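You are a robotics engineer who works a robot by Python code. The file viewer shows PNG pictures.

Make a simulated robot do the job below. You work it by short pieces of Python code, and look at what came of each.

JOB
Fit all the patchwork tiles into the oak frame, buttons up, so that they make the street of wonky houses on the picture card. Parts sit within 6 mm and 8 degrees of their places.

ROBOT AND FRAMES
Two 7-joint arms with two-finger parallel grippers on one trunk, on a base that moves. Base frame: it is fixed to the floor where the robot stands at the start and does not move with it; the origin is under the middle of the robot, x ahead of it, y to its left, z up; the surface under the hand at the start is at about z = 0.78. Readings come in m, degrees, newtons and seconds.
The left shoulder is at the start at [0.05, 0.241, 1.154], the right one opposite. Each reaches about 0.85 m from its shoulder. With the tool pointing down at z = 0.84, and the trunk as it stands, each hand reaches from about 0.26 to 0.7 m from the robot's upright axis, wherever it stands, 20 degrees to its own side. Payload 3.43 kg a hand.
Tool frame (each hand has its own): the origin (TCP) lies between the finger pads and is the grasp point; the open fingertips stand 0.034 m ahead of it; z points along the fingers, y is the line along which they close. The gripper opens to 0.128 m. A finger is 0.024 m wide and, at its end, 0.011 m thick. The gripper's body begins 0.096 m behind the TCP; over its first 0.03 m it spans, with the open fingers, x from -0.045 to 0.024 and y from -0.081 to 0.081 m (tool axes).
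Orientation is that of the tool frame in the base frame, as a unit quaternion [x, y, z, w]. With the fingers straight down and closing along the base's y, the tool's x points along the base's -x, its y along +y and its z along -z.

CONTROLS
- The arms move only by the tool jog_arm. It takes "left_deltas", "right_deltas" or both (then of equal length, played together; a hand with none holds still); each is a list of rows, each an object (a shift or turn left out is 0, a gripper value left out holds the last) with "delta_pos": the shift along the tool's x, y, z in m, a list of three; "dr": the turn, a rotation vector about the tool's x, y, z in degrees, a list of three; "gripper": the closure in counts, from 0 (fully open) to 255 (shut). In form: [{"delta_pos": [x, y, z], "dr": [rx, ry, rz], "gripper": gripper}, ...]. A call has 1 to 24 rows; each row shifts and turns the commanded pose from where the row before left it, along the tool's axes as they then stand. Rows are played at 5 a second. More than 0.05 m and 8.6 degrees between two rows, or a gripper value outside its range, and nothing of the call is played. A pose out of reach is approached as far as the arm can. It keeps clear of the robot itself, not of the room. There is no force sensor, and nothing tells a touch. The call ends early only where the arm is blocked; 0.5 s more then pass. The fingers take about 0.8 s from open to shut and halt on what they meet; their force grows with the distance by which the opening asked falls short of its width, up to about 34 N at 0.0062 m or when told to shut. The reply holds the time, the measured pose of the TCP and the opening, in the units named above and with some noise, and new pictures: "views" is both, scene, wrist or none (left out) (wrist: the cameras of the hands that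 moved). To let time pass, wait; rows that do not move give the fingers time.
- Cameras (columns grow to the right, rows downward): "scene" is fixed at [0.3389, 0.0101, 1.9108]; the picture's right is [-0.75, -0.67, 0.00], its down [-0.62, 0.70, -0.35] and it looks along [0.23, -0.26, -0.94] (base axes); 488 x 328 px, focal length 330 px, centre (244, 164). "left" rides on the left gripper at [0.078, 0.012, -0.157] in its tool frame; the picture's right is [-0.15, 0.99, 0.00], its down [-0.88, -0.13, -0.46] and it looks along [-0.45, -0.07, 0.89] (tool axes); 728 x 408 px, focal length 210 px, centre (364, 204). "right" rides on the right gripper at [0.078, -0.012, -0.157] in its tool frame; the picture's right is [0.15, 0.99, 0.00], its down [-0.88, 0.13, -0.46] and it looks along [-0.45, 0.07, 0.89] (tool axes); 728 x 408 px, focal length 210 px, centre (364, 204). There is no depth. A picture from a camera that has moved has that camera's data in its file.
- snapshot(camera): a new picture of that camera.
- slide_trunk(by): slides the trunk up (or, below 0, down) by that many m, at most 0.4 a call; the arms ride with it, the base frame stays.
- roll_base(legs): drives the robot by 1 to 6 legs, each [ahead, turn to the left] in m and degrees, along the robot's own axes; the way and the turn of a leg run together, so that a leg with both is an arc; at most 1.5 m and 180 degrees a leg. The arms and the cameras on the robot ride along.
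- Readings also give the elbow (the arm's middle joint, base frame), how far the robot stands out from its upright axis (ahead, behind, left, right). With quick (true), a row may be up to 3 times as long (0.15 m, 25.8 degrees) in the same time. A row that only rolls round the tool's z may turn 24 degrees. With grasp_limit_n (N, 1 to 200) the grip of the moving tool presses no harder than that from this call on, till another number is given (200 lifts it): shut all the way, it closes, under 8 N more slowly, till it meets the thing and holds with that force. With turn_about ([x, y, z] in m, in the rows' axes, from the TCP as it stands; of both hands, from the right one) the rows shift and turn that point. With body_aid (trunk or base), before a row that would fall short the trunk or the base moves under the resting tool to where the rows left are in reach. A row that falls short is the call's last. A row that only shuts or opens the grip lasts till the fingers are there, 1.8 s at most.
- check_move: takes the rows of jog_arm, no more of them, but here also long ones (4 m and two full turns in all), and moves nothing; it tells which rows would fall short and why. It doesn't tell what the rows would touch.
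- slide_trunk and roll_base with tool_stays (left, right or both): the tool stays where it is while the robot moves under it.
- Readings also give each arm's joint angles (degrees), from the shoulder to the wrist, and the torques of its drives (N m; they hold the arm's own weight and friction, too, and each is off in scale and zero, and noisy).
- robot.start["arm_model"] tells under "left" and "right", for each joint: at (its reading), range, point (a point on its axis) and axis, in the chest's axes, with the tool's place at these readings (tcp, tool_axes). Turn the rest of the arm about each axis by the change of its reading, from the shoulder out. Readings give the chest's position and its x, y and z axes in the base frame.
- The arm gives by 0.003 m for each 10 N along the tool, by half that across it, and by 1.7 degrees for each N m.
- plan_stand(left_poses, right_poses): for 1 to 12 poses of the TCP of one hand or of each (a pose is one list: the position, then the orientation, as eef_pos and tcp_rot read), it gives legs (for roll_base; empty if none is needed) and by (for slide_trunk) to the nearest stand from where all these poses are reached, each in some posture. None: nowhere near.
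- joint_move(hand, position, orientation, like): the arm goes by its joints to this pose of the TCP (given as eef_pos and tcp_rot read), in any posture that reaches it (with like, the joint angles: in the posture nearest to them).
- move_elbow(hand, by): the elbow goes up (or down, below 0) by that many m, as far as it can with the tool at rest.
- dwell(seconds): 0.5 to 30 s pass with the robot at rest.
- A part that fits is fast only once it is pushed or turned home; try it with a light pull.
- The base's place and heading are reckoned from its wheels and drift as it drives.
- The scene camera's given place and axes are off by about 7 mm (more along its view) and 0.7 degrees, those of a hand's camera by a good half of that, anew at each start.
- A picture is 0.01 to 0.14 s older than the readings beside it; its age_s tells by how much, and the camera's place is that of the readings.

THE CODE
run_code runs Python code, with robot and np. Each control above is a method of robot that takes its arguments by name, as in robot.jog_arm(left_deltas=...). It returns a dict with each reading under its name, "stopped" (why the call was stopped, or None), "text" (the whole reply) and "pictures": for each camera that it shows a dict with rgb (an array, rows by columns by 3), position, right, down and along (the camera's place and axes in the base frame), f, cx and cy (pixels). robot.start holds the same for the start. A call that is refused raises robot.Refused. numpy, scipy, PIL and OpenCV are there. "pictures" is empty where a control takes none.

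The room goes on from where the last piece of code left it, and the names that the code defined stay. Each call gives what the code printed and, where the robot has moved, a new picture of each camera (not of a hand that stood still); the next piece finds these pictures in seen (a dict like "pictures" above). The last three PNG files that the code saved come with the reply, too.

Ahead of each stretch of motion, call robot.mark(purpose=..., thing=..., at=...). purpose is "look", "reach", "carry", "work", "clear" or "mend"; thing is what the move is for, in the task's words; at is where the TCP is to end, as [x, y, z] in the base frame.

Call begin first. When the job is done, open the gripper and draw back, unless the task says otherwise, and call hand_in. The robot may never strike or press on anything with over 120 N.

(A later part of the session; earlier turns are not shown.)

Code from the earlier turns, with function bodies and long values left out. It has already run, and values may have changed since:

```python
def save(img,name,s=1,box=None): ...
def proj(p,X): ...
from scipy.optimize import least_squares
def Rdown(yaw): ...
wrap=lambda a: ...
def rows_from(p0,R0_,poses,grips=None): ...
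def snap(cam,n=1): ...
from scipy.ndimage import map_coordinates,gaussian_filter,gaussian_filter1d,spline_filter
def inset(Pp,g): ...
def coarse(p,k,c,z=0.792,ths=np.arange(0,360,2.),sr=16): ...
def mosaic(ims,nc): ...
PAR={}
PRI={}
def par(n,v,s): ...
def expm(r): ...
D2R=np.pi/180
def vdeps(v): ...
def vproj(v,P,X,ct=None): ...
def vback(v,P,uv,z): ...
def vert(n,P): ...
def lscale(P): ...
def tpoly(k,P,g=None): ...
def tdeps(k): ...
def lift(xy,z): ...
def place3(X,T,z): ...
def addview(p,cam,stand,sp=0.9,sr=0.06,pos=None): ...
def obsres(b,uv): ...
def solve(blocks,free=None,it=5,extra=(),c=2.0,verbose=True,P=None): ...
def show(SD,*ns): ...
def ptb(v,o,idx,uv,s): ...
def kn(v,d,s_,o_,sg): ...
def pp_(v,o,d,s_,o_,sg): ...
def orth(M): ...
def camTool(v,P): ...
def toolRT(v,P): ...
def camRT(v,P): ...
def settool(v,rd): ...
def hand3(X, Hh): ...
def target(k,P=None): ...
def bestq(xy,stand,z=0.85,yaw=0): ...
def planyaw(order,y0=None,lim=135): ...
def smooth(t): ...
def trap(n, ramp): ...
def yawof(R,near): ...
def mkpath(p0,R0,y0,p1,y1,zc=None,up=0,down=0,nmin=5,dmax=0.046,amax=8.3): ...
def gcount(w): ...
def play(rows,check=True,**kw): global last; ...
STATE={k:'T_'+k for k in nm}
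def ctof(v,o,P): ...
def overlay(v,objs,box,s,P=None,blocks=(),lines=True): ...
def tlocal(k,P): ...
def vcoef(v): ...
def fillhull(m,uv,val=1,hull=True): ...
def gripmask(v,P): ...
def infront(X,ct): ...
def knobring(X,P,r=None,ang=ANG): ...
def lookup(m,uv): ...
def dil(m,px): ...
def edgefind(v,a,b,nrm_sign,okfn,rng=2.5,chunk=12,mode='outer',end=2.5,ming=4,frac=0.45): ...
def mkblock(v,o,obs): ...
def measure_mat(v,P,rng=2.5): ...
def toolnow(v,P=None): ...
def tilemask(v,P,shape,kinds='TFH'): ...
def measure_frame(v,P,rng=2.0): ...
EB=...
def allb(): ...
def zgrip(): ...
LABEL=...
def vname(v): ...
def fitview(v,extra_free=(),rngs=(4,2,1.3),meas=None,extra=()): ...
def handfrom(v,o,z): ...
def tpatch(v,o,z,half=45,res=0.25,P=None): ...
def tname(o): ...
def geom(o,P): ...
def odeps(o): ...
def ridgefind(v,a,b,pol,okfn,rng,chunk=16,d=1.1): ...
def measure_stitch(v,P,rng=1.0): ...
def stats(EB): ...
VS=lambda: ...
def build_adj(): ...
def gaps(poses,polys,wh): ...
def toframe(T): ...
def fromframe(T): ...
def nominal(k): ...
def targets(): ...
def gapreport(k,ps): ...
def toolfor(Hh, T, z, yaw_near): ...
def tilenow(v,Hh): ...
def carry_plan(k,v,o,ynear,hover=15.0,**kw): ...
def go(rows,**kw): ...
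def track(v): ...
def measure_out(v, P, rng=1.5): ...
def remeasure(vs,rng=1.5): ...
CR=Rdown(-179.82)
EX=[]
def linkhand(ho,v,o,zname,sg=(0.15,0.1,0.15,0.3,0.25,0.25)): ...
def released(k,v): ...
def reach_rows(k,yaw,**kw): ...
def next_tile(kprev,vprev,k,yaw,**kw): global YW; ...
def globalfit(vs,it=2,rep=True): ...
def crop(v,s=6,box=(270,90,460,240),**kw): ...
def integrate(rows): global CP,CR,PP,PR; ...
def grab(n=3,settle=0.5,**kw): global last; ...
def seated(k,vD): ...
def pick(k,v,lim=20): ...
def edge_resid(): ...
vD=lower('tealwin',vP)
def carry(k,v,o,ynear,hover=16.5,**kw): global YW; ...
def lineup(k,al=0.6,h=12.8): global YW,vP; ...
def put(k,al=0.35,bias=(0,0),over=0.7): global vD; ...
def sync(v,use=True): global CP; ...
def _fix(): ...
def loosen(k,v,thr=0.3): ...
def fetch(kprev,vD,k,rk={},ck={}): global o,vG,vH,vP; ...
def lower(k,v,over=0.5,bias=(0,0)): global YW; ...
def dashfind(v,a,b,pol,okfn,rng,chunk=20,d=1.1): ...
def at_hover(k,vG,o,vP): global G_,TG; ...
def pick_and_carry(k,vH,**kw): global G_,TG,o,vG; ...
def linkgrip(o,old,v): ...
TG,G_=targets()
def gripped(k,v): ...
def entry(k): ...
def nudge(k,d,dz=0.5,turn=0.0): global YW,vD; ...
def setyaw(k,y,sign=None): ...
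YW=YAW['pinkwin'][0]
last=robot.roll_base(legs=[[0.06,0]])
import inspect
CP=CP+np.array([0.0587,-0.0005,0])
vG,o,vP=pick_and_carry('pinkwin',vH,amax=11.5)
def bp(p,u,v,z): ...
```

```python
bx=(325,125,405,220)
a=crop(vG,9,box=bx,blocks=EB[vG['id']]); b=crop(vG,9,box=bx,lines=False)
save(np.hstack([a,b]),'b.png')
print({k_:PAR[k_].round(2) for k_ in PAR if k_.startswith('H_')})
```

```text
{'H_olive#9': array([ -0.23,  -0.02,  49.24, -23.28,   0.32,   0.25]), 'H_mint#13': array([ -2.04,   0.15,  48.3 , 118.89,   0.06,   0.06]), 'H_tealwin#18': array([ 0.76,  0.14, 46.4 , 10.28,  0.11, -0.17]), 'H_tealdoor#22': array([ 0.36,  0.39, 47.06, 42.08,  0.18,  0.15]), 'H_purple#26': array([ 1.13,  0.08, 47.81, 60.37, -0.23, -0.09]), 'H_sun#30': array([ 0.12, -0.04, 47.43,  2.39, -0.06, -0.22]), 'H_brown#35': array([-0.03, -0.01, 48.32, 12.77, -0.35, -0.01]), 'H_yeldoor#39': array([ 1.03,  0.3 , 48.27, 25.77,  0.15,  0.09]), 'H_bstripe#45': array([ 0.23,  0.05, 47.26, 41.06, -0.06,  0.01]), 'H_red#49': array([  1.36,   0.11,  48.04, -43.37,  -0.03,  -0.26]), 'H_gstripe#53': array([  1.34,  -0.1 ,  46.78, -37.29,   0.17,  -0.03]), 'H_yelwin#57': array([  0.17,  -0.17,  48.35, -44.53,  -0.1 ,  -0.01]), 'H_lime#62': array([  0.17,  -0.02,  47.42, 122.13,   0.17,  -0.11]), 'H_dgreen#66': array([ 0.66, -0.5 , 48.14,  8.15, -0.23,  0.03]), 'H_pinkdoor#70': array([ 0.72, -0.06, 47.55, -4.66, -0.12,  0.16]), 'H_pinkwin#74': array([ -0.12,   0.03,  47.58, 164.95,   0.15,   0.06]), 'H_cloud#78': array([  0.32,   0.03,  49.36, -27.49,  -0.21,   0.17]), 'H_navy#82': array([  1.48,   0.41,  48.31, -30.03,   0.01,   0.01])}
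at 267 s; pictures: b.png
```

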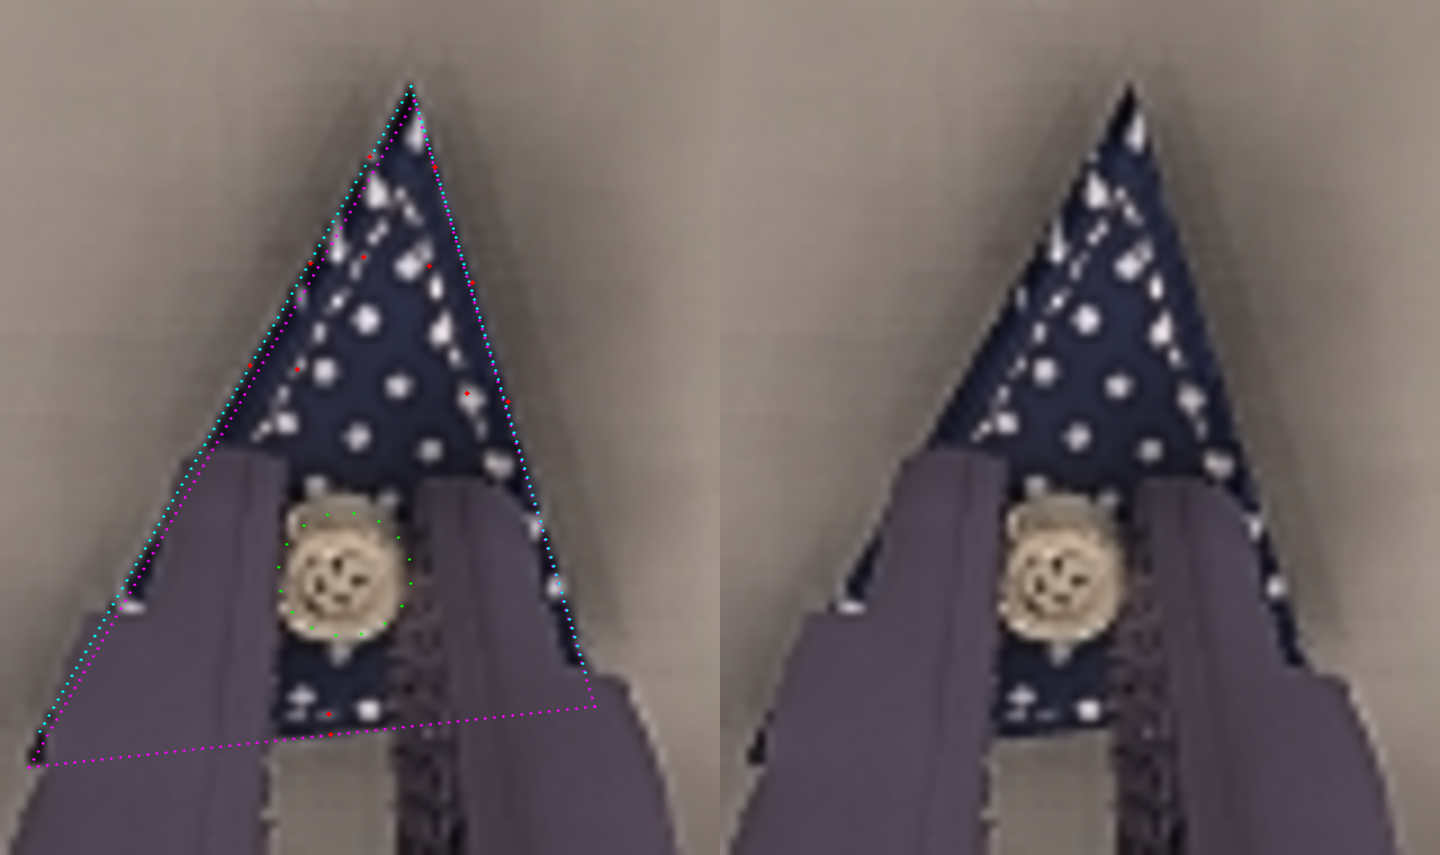

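```python
TG['navy']=TG['navy']+np.array([0.5,-0.4,0.0]); print(gapreport('navy',TG)); put('navy',al=0.3)
```

```text
pinkdoor 0.8/0.9, pinkwin 2.2/2.0, cloud 1.4/1.3, white 2.3/1.9
entry offset [-1.25  0.75] min gap there 1.63
lower by mm [ -0.09  -0.42 -17.81] turn -0.13 tilt [ 0.16 -0.08]
t 268.5 stopped None eef [0.5453, -0.4772, 0.8397] w 0.0129 q [62.6, 102.7, -82.4, 108.9, -90.5, 70.2, -96.3] elbow [0.2649, -0.4886, 1.181] chest [0.26, 0.0603, 1.1534]
84 right  | Fs n86 0.02~0.12 | H n3 0.32~0.47 | Hs n5 0.04~0.07 | frame n19 -0.23~0.39
view 84 actual-cmd mm [-0.21 -0.26  0.84] deg [0.2  0.43 0.05] fk-actual [-1.51  0.95  0.11]
seated [-96.77  30.33  -0.29] err [ 0.19 -0.19  0.02] z-zfl -0.09 tilt [ 0.45 -0.2 ]
pinkdoor 0.6/0.7, pinkwin 2.0/1.8, cloud 1.4/1.3, white 2.5/2.1
torque change [-0.4 -0.2 -0.2 -1.  -0.2 -0.1 -0.1]
hover dev [-0.62 -0.18  0.81] seat dev [-0.21 -0.26  0.84]
at 269 s; pictures: scene, right, a.png
```

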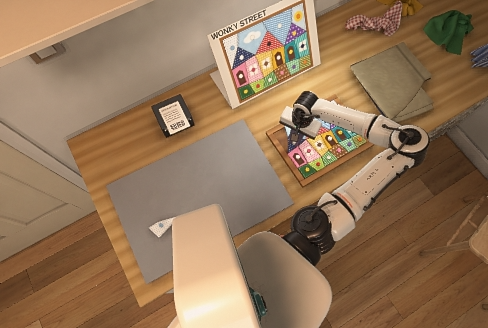

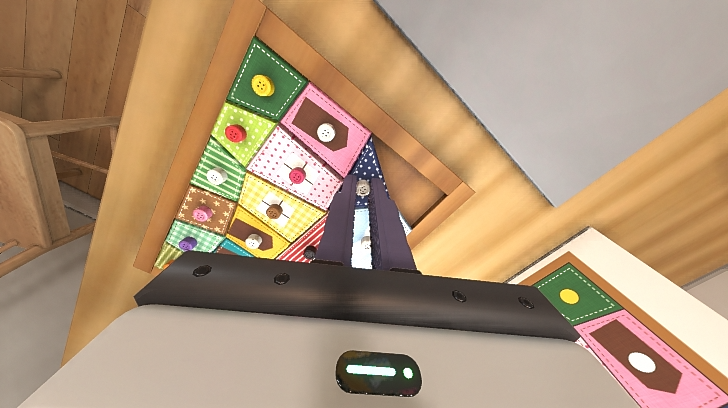

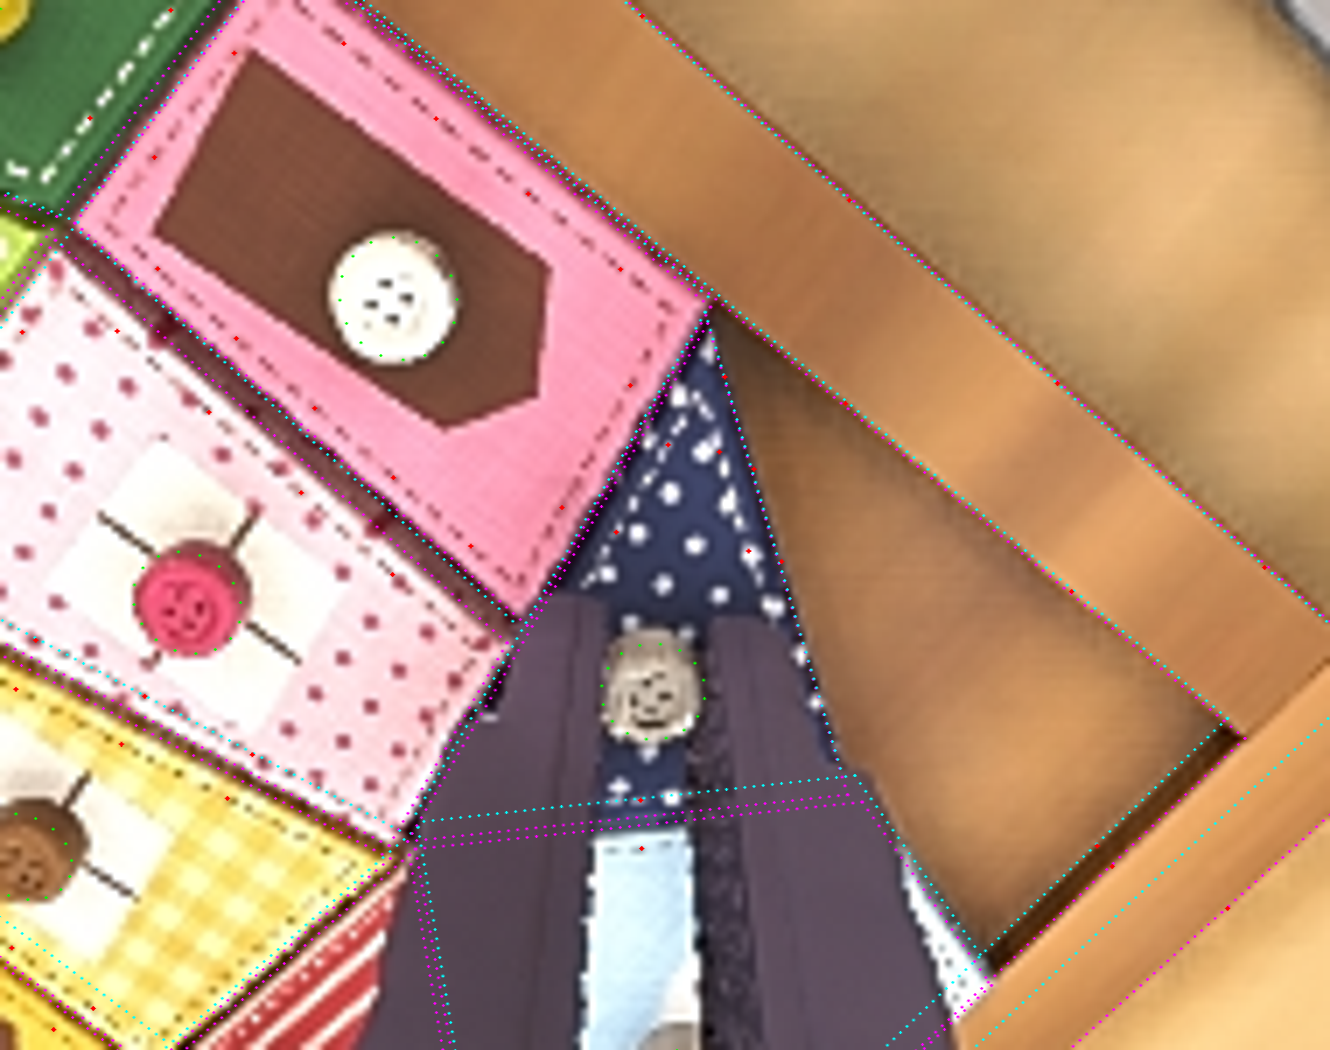

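```python
setyaw('white',-79)
fetch('navy',vD,'white')
```

```text
white (-79, -188.04223124848215)
rows 18 every row is in reach
t 269.7 stopped None eef [0.5443, -0.4776, 0.8381] w 0.028 q [62.5, 102.7, -82.5, 108.8, -90.6, 70.1, -96.3] elbow [0.2633, -0.4888, 1.1803] chest [0.2602, 0.0598, 1.1532]
t 273.7 stopped None eef [0.687, 0.06, 0.8543] w 0.028 q [73.3, 11.9, -81.8, 91.9, -106.4, 94.9, -23.4] elbow [0.6018, -0.2305, 1.0706] chest [0.2606, 0.0593, 1.1529]
85 right  | T n11 0.07~0.10 | Ts n6 0.14~0.21
view 85 actual-cmd mm [ 0.72 -0.59  0.42] deg [ 0.19 -0.23 -0.06] fk-actual [-0.87  0.3  -1.39]
rms 0.684 n 10262 N 928 last step 0.0006
pick correction mm [ -0.44   0.36 -18.27]
t 276.6 stopped None eef [0.6853, 0.0595, 0.8361] w 0.013 q [71.8, 11.7, -83.2, 91.1, -107.9, 93.2, -23.7] elbow [0.6022, -0.227, 1.0567] chest [0.2604, 0.0592, 1.1529]
86 right  | T n9 -0.04~0.13 | Ts n6 0.06~0.09
tool err vs goal [-0.49  0.11 -0.55] tile moved [-1.14 -0.13  0.22] beyond centring [-0.85 -0.07  0.22] sd [0.24 0.24 0.25]
view 86 actual-cmd mm [-0.23 -0.18 -0.29] deg [-0.01 -0.17 -0.06] fk-actual [-1.07  0.38 -0.72]
in hand [-0.1  -0.67 47.29 81.16 -0.16  0.05] goal [ 0.5897 -0.4686  0.8549] yaw -188.22 rows 19
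t 280.9 stopped None eef [0.5888, -0.4686, 0.8547] w 0.013 q [55.1, 96.1, -69.6, 104.5, -90.3, 75.2, 16.7] elbow [0.301, -0.4927, 1.1684] chest [0.2606, 0.0593, 1.1529]
87 right  | Fs n41 -0.01~0.14 | H n4 0.92~1.36 | Hs n1 0.28~0.41 | frame n5 0.53~0.79
rms 0.685 n 10350 N 949 last step 0.0394
zmat 787.18 zfl 791.10 LS [279.37 209.71] gap [0.66] fsz [280.96 210.6   19.43] fT [ 487.83 -559.56 -107.29] m [-0.26  0.59  2.78  0.18  0.31  0.31]
view 87 actual-cmd mm [-1.07 -0.27  0.19] deg [-0.11  0.04  0.21] fk-actual [-0.66 -0.3  -0.65]
slip [ 0.35 -0.03  0.07  0.28  0.02 -0.19] sd turn 0.32
now [-116.83   69.61    0.71] 807.8 target [-117.33   70.15    0.22]
planned navy 2.3/1.7, cloud 1.0/1.3, wall2 1.5/1.6, wall3 0.9/1.3
placed vs even layout {'cloud': [-0.4, 0.5, -0.2], 'purple': [-1.1, 0.0, -0.1], 'bstripe': [-0.9, 0.2, 0.2], 'mint': [0.6, 0.5, -1.0], 'red': [-0.4, 0.2, -0.6], 'pinkwin': [1.6, -1.2, -0.6], 'tealdoor': [1.2, 0.5, -0.4], 'dgreen': [-0.2, -0.9, -0.3], 'navy': [0.7, -0.3, -0.3], 'lime': [-0.0, -0.8, -0.5], 'brown': [0.1, -0.4, -0.2], 'yeldoor': [1.7, -0.5, -0.5], 'gstripe': [0.4, -0.0, -0.7], 'pinkdoor': [-0.5, -0.1, -0.2], 'sun': [-0.6, -1.1, 0.0], 'yelwin': [1.9, -0.3, -0.6], 'tealwin': [0.6, 0.2, -0.4], 'olive': [0.2, -0.1, 0.6]}
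at 281 s; pictures: scene, right, b.png
```

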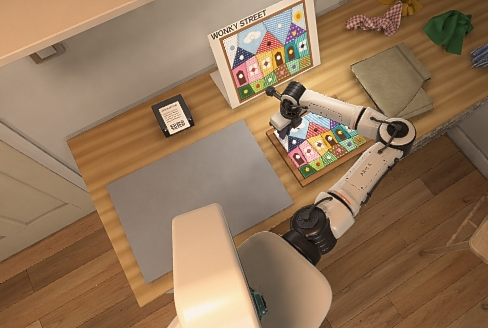

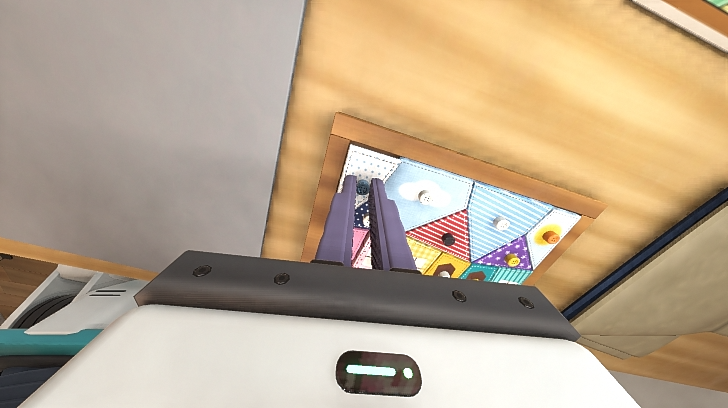

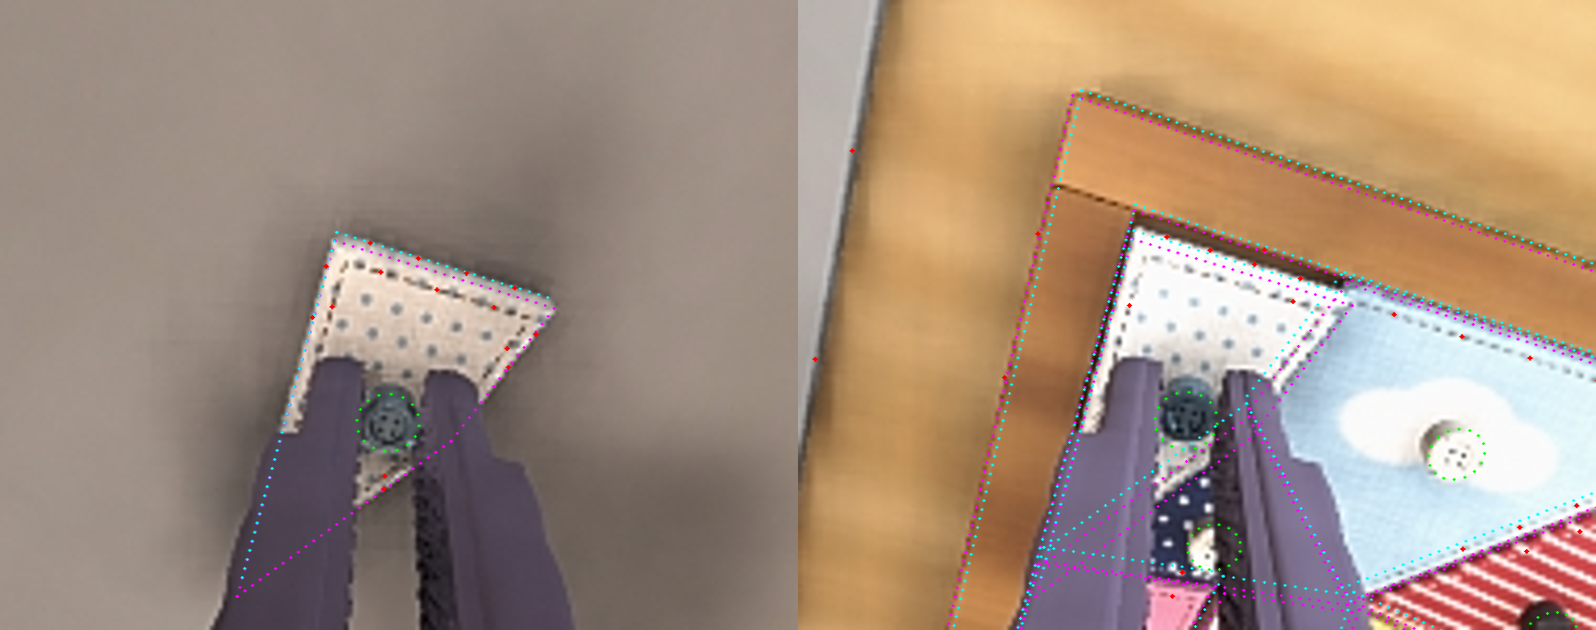

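```python
bx=(325,130,410,225)
vP2=snap('right',4)
a=crop(vG,9,box=bx,lines=False); b=crop(vP,9,box=bx,lines=False)
save(np.hstack([a,b]),'b.png')
a=crop(vG,9,box=bx,blocks=EB[vG['id']]); b=crop(vP,9,box=bx,blocks=EB[vP['id']])
save(np.hstack([a,b]),'a.png')
print(PAR[STATE['white']],last['right_width'])
```

```text
[ 0.3336 -0.3294 47.2576 81.4247 -0.1451 -0.1444] 0.013
at 281 s; pictures: b.png, a.png
```

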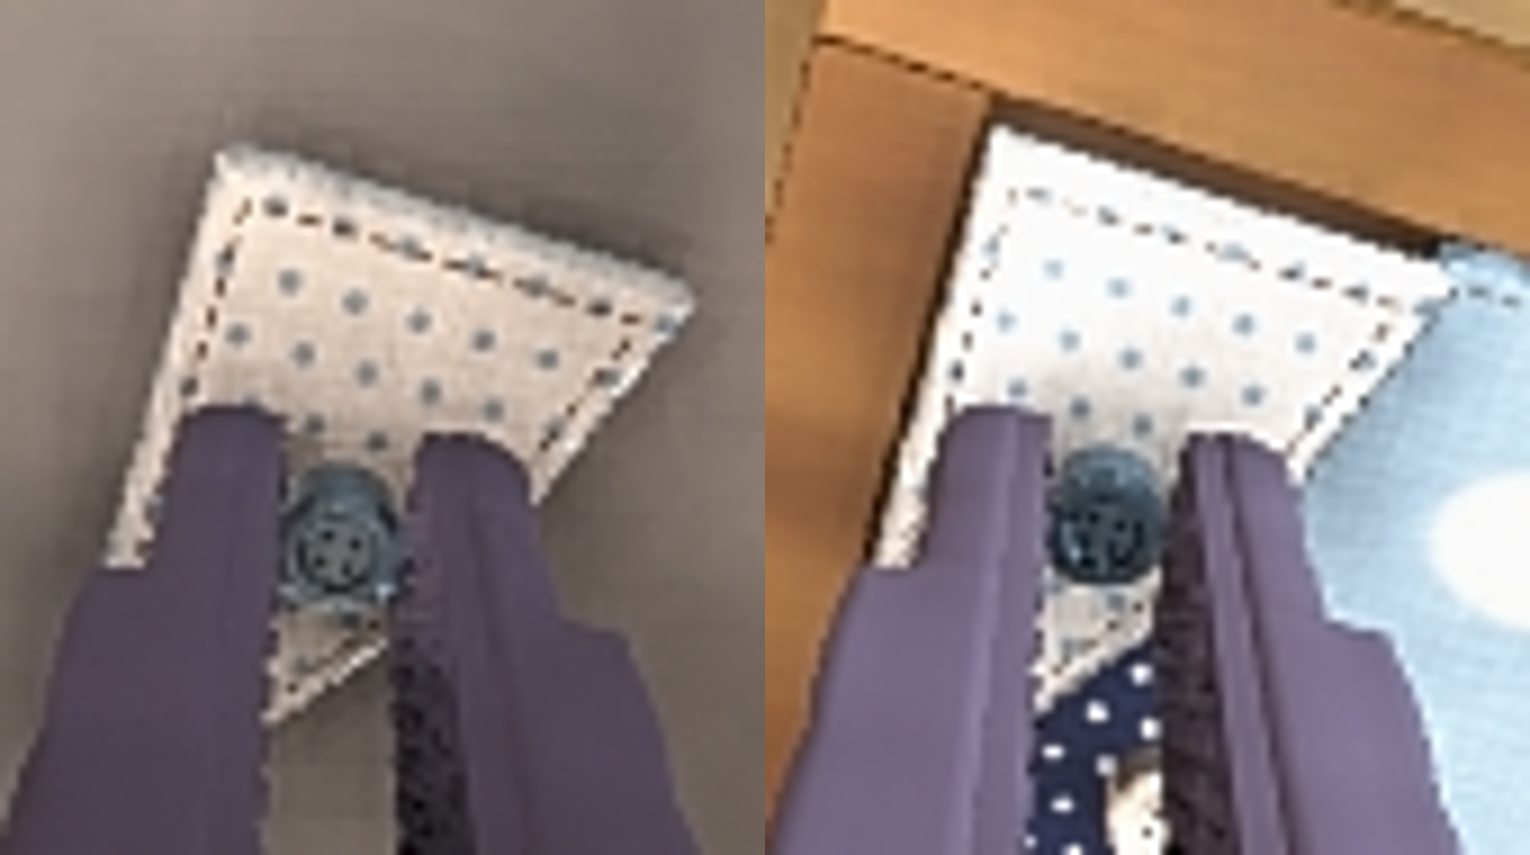

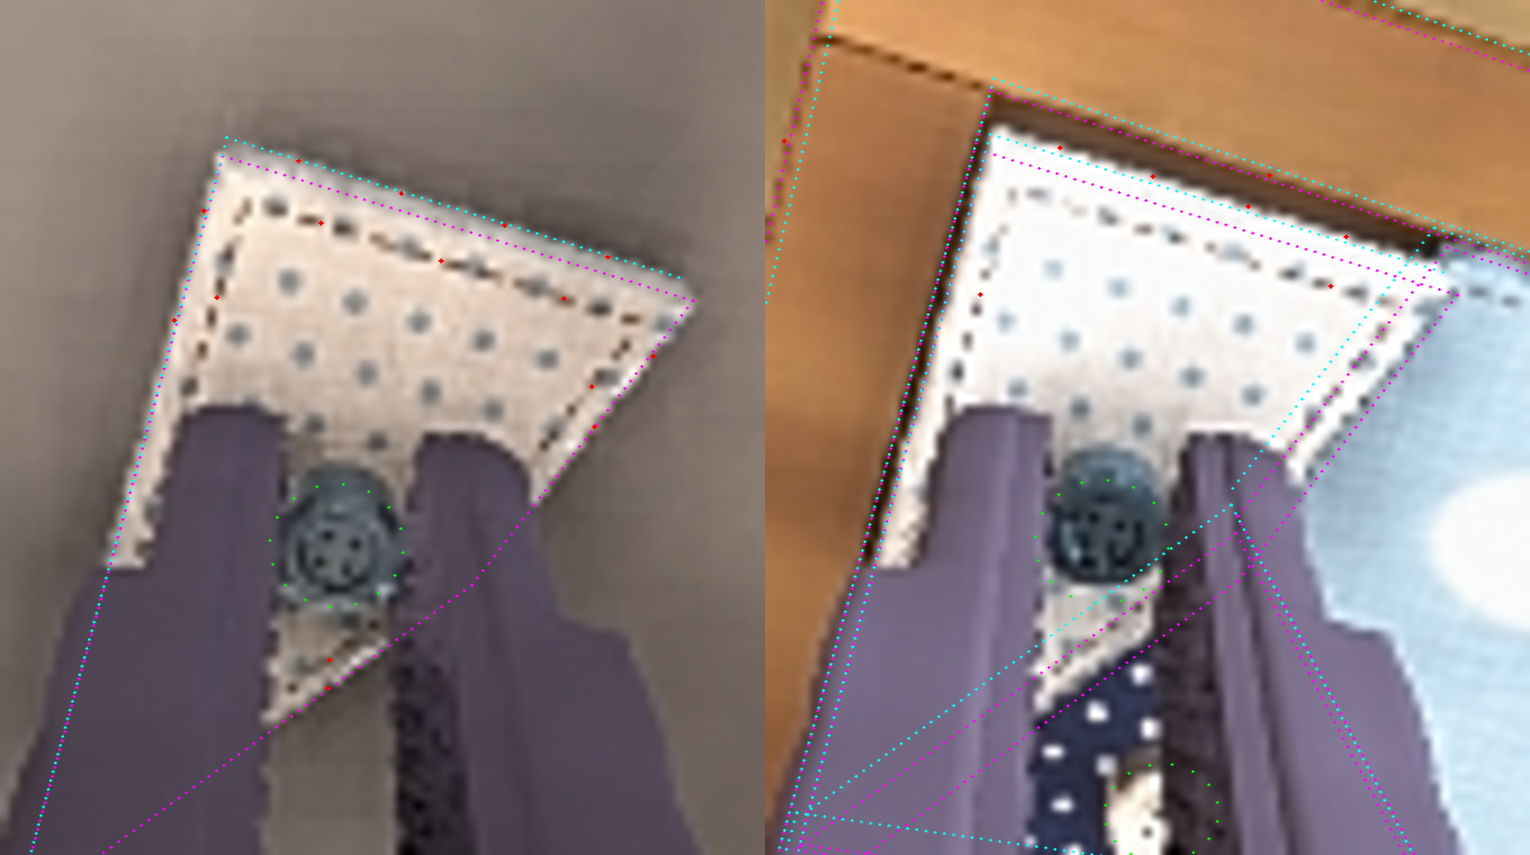

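```python
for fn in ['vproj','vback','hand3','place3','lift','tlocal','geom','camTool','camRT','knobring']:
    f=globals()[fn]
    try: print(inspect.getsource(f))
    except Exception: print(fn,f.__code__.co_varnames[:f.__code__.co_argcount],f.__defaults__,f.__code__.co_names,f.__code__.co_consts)
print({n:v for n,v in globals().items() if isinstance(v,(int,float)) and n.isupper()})
print({k_:PAR[k_].round(2) for k_ in PAR if k_[0] not in 'TFHvVK'})
```

```text
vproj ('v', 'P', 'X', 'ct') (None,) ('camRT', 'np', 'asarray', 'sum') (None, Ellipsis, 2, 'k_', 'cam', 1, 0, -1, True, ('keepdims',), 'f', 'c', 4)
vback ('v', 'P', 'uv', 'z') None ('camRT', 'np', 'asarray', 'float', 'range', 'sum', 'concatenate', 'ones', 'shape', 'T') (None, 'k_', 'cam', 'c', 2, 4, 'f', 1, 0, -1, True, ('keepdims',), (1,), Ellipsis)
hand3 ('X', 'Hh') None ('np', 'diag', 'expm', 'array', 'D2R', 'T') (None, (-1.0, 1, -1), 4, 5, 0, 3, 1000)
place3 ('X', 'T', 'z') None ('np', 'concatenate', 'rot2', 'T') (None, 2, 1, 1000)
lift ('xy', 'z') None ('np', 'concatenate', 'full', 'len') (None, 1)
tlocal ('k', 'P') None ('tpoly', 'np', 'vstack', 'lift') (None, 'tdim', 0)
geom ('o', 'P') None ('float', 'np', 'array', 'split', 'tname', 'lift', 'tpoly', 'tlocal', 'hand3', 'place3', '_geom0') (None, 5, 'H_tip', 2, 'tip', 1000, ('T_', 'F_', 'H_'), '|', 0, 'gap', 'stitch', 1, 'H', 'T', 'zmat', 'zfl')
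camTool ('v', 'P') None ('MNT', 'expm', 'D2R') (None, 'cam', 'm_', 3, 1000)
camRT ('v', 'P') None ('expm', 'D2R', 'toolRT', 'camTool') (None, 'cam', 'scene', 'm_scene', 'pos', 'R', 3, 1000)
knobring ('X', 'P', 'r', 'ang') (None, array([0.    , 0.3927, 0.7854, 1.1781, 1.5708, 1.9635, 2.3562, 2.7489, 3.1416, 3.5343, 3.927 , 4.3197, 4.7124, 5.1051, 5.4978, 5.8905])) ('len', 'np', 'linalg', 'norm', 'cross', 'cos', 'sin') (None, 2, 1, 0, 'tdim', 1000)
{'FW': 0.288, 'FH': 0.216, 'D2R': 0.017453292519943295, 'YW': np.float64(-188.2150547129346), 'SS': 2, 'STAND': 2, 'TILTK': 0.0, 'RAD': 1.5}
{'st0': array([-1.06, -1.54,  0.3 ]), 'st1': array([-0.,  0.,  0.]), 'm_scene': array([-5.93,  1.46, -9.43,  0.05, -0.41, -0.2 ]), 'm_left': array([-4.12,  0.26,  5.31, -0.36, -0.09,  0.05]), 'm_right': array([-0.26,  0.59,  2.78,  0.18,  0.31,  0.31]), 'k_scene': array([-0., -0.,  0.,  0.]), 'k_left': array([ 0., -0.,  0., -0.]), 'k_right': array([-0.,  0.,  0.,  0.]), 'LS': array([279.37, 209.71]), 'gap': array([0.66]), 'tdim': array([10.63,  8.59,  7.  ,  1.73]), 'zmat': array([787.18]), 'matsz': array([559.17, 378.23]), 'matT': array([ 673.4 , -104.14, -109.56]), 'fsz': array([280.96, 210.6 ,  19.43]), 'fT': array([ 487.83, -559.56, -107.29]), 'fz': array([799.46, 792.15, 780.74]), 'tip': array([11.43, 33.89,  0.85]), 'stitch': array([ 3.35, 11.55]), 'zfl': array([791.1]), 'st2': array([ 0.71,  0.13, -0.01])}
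at 281 s; pictures: none, as the robot has not moved
```

```python
def blob(v,uv,r=1.6,it=4):
    g=v['rgb'].astype(float)[...,0]; c=np.array(uv,float); cf=spline_filter(g,3)
    xs=np.linspace(-2.4,2.4,25); X,Y=np.meshgrid(xs,xs); R_=np.hypot(X,Y)
    for _ in range(it):
        s=map_coordinates(cf,[c[1]+Y,c[0]+X],order=3,prefilter=False); ring=(R_>1.9)&(R_<2.4)
        A=np.c_[np.ones(ring.sum()),X[ring],Y[ring]]; b=np.linalg.lstsq(A,s[ring],rcond=None)[0]
        w=np.clip(b[0]+b[1]*X+b[2]*Y-s,0,None)*(R_<r+0.3); c+=[(w*X).sum()/w.sum(),(w*Y).sum()/w.sum()]
    return c
dG=np.array([(290,281),(355,301),(418,321),(484,340),(547,358),(238,335),(303,354),(366,374),(430,393),(493,410),(314,425),(377,441),(301,664)],float)
dP=np.array([(1054,267),(1118,287),(1182,305),(1244,324),(1306,343),(1006,320),(1069,340),(1130,358),(1192,376),(1253,395),(1079,409),(1142,424),(1068,646)],float)-[765,0]
cv_=lambda d:(d+0.5)/9-0.5+[325,130]
uG=np.array([blob(vG,u) for u in cv_(dG)]); uP=np.array([blob(vP,u) for u in cv_(dP)])
print(np.c_[uG,uG-cv_(dG),uP-uG].round(2))
T0=PAR[o]; zt=PAR['zmat'][0]+PAR['tdim'][0]
X0=vback(vG,PAR,uG,zt/1000); print(X0[:2], vproj(vG,PAR,X0)[:2], vG['c'])
```

```text
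[[356.72 160.8   -0.06   0.02  -0.12  -1.4 ]
 [363.95 163.14  -0.05   0.14  -0.12  -1.62]
 [371.1  165.29   0.1    0.06  -0.31  -1.68]
 [378.21 167.36  -0.12   0.03  -0.46  -1.76]
 [385.36 169.48   0.02   0.14  -0.75  -1.77]
 [350.92 166.73  -0.08  -0.05   0.29  -1.54]
 [358.27 168.89   0.05  -0.     0.06  -1.54]
 [365.28 171.04   0.05  -0.07  -0.13  -1.63]
 [372.32 173.07  -0.02  -0.15  -0.32  -1.68]
 [379.28 175.2   -0.05   0.09  -0.53  -1.76]
 [359.44 176.7   -0.    -0.08   0.08  -1.73]
 [366.37 178.67  -0.07   0.12   0.07  -1.83]
 [358.31 203.77   0.31   0.44   0.05  -2.02]]
[[0.673  0.0827 0.7978]
 [0.68   0.0828 0.7978]] [[356.7217 160.7986]
 [363.9505 163.1359]] [364. 204.]
at 281 s; pictures: none, as the robot has not moved
```

```python
tG,RG=toolnow(vG); tP,RP=toolnow(vP)
Xt=(X0-tG)@RG   # tool coordinates at grip
kc=(np.array([T0[0],T0[1],zt])/1000-tG)@RG
# button-top centre from the four holes
hG=cv_(np.array([(337.5,551.)])); hP=cv_(np.array([(1099.5-765,527.5)]))
Xk=(vback(vG,PAR,hG,(zt+PAR['tdim'][1])/1000)-tG)@RG
XA=np.vstack([Xt,Xk]); uA=np.vstack([uP,hP]); sg_=np.r_[[0.08]*12,0.25,0.2]
def mv(x,X): return (X-kc)@expm(x[3:]*D2R).T+kc+x[:3]/1000
def ff(x,pri): return np.r_[((vproj(vP,PAR,mv(x,XA)@RP.T+tP)-uA)/sg_[:,None]).ravel(),x/pri]
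for pri in(np.array([10,10,10,20,20,20.]),np.array([10,0.15,10,0.3,20,5.]),np.array([10,0.15,10,0.3,0.3,5.])):
    r=least_squares(ff,np.zeros(6),args=(pri,)); C=np.linalg.inv(r.jac.T@r.jac); print(r.x.round(2),'sd',np.sqrt(np.diag(C)).round(2),'chi2 %.1f'%(2*r.cost))
print(kc*1000,Xk*1000)
```

```text
[-0.4   0.2   5.9  -1.59 -2.   -0.68] sd [0.14 0.08 0.41 0.88 0.77 0.22] chi2 22.1
[-0.3   0.09  5.62 -0.15 -1.77 -0.35] sd [0.13 0.05 0.39 0.28 0.74 0.13] chi2 25.5
[-0.19  0.07  5.71 -0.12 -0.26 -0.37] sd [0.12 0.05 0.39 0.28 0.28 0.13] chi2 30.5
[-0.0241 -0.2681 36.5494] [[-0.1296 -0.559  27.9624]]
at 281 s; pictures: none, as the robot has not moved
```

```python
ho=STATE['white']
idx=[i for i,e in enumerate(EX) if ho in e[0]]; print(idx,len(EX),[EX[i][0] for i in idx])
for i in idx[::-1]: EX.pop(i)
OFFW=np.array([-0.3,0.09,5.62,0.35,0,0]); 
def fW(P,vG=vG,o=o,ho=ho):
    d=P[ho]-handfrom(vG,o,P['zmat'][0])-OFFW; d[3]=wrap(d[3]); return d/np.array([0.2,0.12,0.5,0.25,0.35,1.0])
eW=([ho,o,vname(vG),'zmat','st2'],fW); EX.append(eW)
PAR[ho][:]=handfrom(vG,o,PAR['zmat'][0])+OFFW; PRI[ho][0][:]=PAR[ho]
fitview(vP,[ho],rngs=(2.5,1.5,1.3),extra=[eW]); SD=globalfit([vG,vP]); track(vP)
print(PAR[ho].round(2),SD[ho].round(2),(PAR[ho]-handfrom(vG,o,PAR['zmat'][0])).round(2)); stats({vP['id']:EB[vP['id']]})
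TG,G_=targets(); T,z,tl=tilenow(vP,PAR[ho]); print('now',toframe(T).round(2),'height',round(z-PAR['zfl'][0],1),tl,'target',TG['white'].round(2)); print('planned',gapreport('white',TG)); print('now',gapreport('white',{**TG,'white':toframe(T)}))
save(crop(vP,6.5,box=(310,100,530,280),blocks=EB[vP['id']]),'a.png')
```

```text
[49] 50 [['H_white#86', 'T_white#86', 'v86', 'zmat', 'st2']]
87 right  | Fs n41 -0.02~0.11 | H n4 0.11~0.16 | Hs n6 0.07~0.13 | frame n5 0.03~0.74
rms 0.684 n 10354 N 949 last step 0.0035
zmat 787.17 zfl 791.09 LS [279.37 209.71] gap [0.66] fsz [280.96 210.6   19.43] fT [ 487.83 -559.56 -107.29] m [-0.26  0.58  2.78  0.18  0.31  0.31]
view 87 actual-cmd mm [-0.97 -0.12  0.35] deg [-0.11  0.03  0.22] fk-actual [-0.75 -0.45 -0.81]
[-0.24 -0.22 52.56 81.35 -0.07 -0.46] [0.31 0.21 0.61 0.22 0.33 0.52] [-0.18  0.09  5.42  0.31  0.1  -0.5 ]
87 right  | Fs n40 -0.02~0.10 | H n4 0.13~0.19 | Hs n6 0.08~0.12 | frame n5 0.03~0.69
now [-116.81   69.13    0.64] height 11.6 [ 0.4763 -0.0243] target [-117.33   70.17    0.23]
planned navy 2.3/1.7, cloud 1.0/1.3, wall2 1.4/1.6, wall3 0.9/1.3
now navy 1.3/0.2, cloud 0.2/0.7, wall2 2.3/2.8, wall3 1.2/2.3
at 281 s; pictures: a.png
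```

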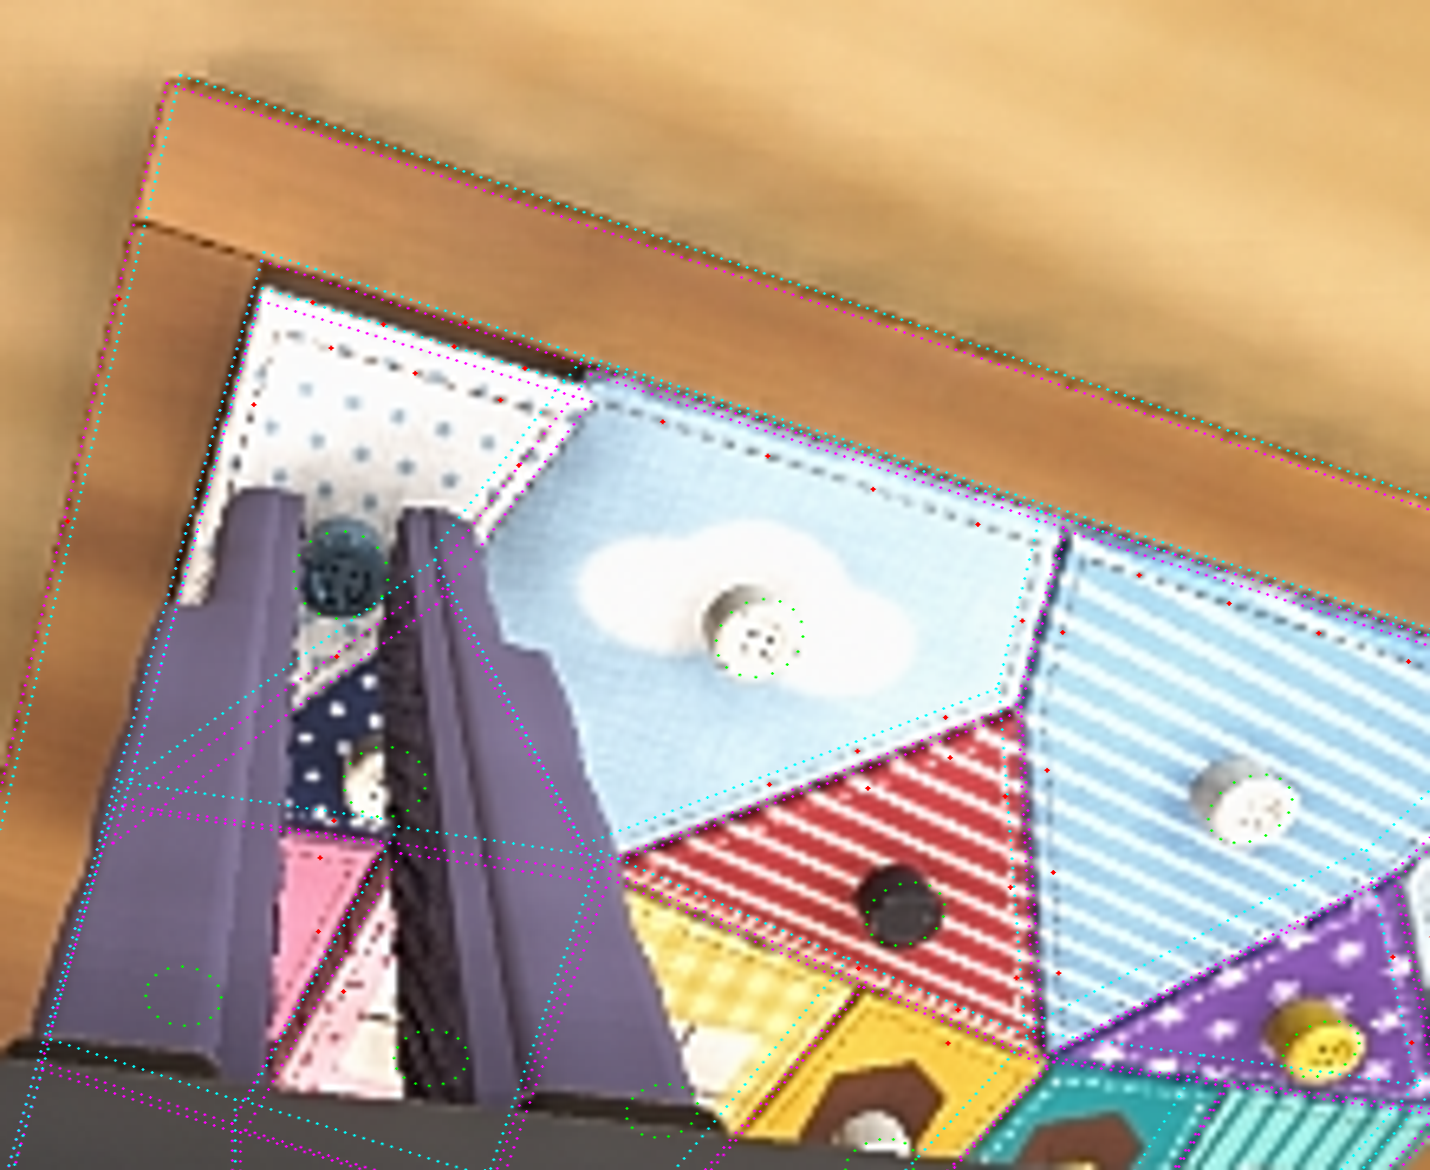

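```python
sync(vP); print(entry('white'),(toolnow(vP)[0]-CP)*1000)
put('white',al=0.45,over=1.0)
```

```text
entry offset [0. 0.] min gap there 0.93
[0. 0.] [-0.7526 -0.1168  0.2538]
entry offset [0. 0.] min gap there 0.93
lower by mm [  0.74   0.13 -12.46] turn -0.41 tilt [ 0.48 -0.02]
t 282.6 stopped None eef [0.5898, -0.4683, 0.8448] w 0.013 q [54.1, 95.2, -70.5, 103.7, -90.9, 73.5, 17.2] elbow [0.3038, -0.4912, 1.166] chest [0.2605, 0.0593, 1.153]
88 right  | Fs n46 0.01~0.11 | Hs n6 0.10~0.15 | frame n4 -0.27~0.43
view 88 actual-cmd mm [ 0.03 -0.33  0.85] deg [-0.06 -0.03  0.14] fk-actual [-0.97  0.02 -1.56]
seated [-117.22   70.65    0.15] err [ 0.11  0.48 -0.08] z-zfl -0.27 tilt [ 0.41 -0.06]
navy 2.5/1.9, cloud 1.0/1.3, wall2 1.0/1.1, wall3 1.1/1.3
torque change [-0.6 -0.9 -0.6 -0.3 -0.1 -0.1  0. ]
hover dev [-0.75 -0.12  0.25] seat dev [ 0.03 -0.33  0.85]
at 283 s; pictures: scene, right, a.png
```

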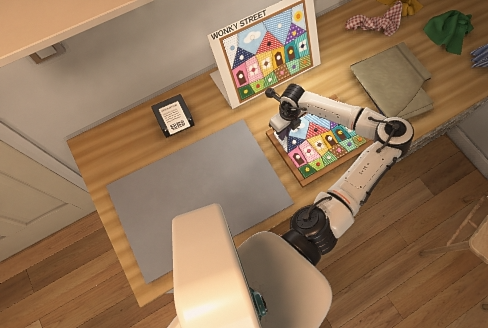

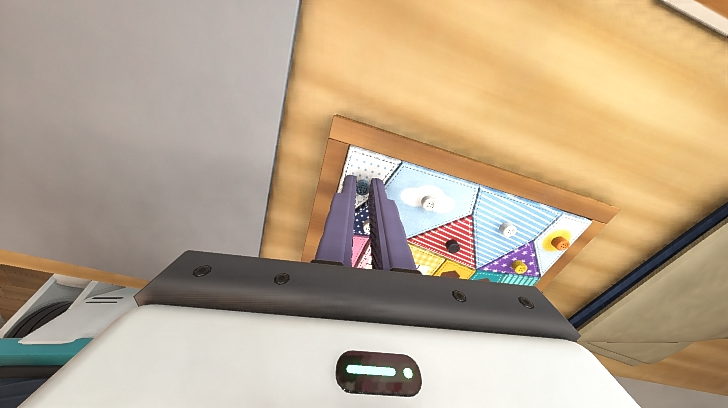

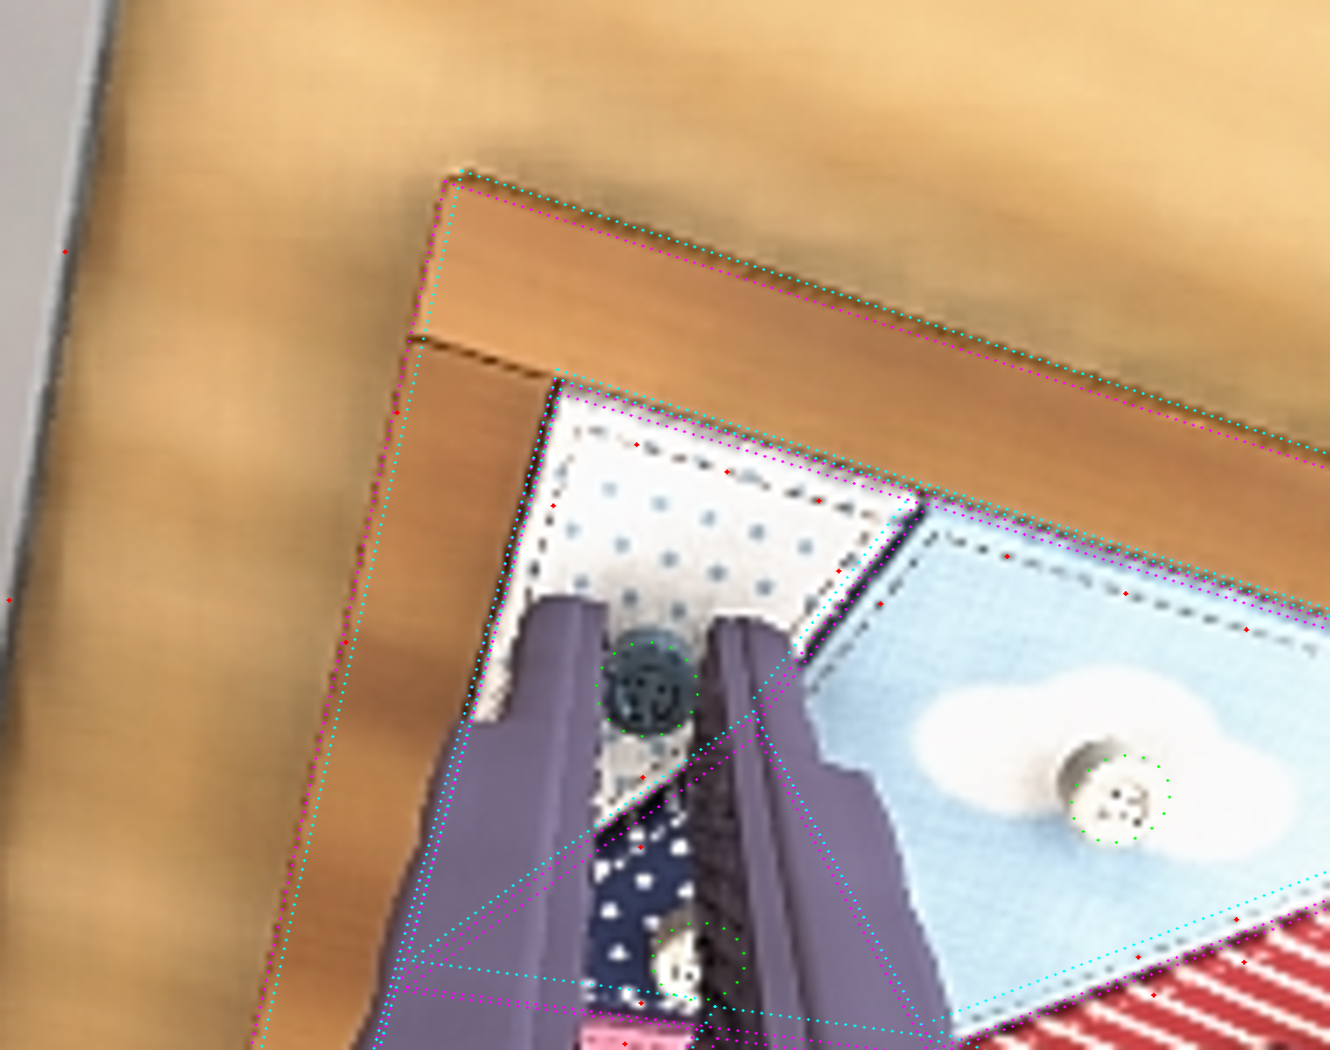

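```python
cs=np.array([[*fromframe(np.array([a,b,0.]))[:2]/1000,0.80] for a,b in((-141,-106),(141,-106),(141,106),(-141,106))])
pr_=seen['right']; Rn=Rdown(YW)
for g in([0.44,-0.52,1.02],[0.43,-0.54,1.03],[0.45,-0.52,1.0],[0.42,-0.50,1.04]):
    g=np.array(g); q=dict(pr_); q['position']=np.array(pr_['position'])+g-np.array(last['right_eef_pos'])
    for k_ in('right','down','along'): q[k_]=np.array(q[k_])
    n=9; s=np.arange(1,n+1)/n; sm=lambda x:np.clip(x,0,1)**2*(3-2*np.clip(x,0,1))
    ps_=[(CP+(g-CP)*[sm((t-0.2)/0.8),sm((t-0.2)/0.8),sm(t)],CR) for t in s]
    rows=rows_from(CP,CR,ps_)
    print(g,proj(q,cs).round(0).tolist(),max(np.linalg.norm(r['delta_pos']) for r in rows).round(3),robot.check_move(right_deltas=rows)['text'])
print(np.array([p_[0] for p_ in ps_]).round(3))
```

```text
[ 0.44 -0.52  1.02] [[292.0, 153.0], [436.0, 195.0], [498.0, 75.0], [315.0, 2.0]] 0.043 every row is in reach
[ 0.43 -0.54  1.03] [[282.0, 146.0], [425.0, 189.0], [483.0, 68.0], [302.0, -5.0]] 0.047 every row is in reach
[ 0.45 -0.52  1.  ] [[290.0, 162.0], [438.0, 205.0], [504.0, 82.0], [313.0, 6.0]] 0.04 every row is in reach
[ 0.42 -0.5   1.04] [[305.0, 139.0], [444.0, 182.0], [507.0, 61.0], [331.0, -11.0]] 0.047 every row is in reach
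[[ 0.59  -0.468  0.849]
 [ 0.59  -0.469  0.867]
 [ 0.578 -0.471  0.894]
 [ 0.552 -0.476  0.925]
 [ 0.519 -0.482  0.958]
 [ 0.484 -0.488  0.989]
 [ 0.452 -0.494  1.015]
 [ 0.429 -0.498  1.033]
 [ 0.42  -0.5    1.04 ]]
at 283 s; pictures: scene
```

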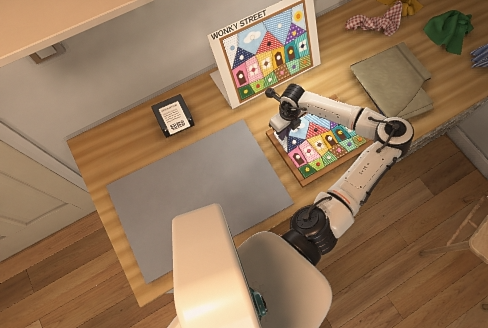

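```python
g=np.array([0.445,-0.545,1.02]); n=9; s=np.arange(1,n+1)/n
ps_=[(CP+(g-CP)*[sm((t-0.2)/0.8),sm((t-0.2)/0.8),sm(t)],CR) for t in s]
rows=rows_from(CP,CR,ps_)
for r,gp in zip(rows,[200,200,170,120,70,20,0,0,0]): r['gripper']=gp
print(robot.check_move(right_deltas=rows)['text'])
robot.mark(purpose='clear',thing=LABEL['white'],at=g.tolist())
go([{'gripper':200}],check=False); released('white',vD)
go(rows,check=False)
vF=grab(n=6,goal=g)
fitview(vF,rngs=(3,2,1.3)); track(vF)
save(np.hstack([crop(vF,3.6,box=(260,0,510,225),lines=False),crop(vF,3.6,box=(260,0,510,225),blocks=EB[vF['id']])]),'b.png')
```

```text
every row is in reach
t 283.9 stopped None eef [0.5894, -0.4694, 0.8423] w 0.0282 q [54.0, 95.2, -70.6, 103.7, -91.0, 73.3, 17.3] elbow [0.3038, -0.4912, 1.166] chest [0.2605, 0.0593, 1.1529]
t 286.1 stopped None eef [0.4449, -0.5453, 1.0207] w 0.1278 q [68.9, 124.0, -62.5, 105.3, -75.9, 96.2, -7.1] elbow [0.1614, -0.4482, 1.2196] chest [0.2605, 0.0593, 1.1525]
89 right  | Fs n67 -0.02~0.15 | frame n14 -0.10~0.51
view 89 actual-cmd mm [-0.53 -0.11 -0.12] deg [0.2  0.16 0.09] fk-actual [-0.79 -0.18 -0.65]
at 287 s; pictures: scene, right, b.png
```

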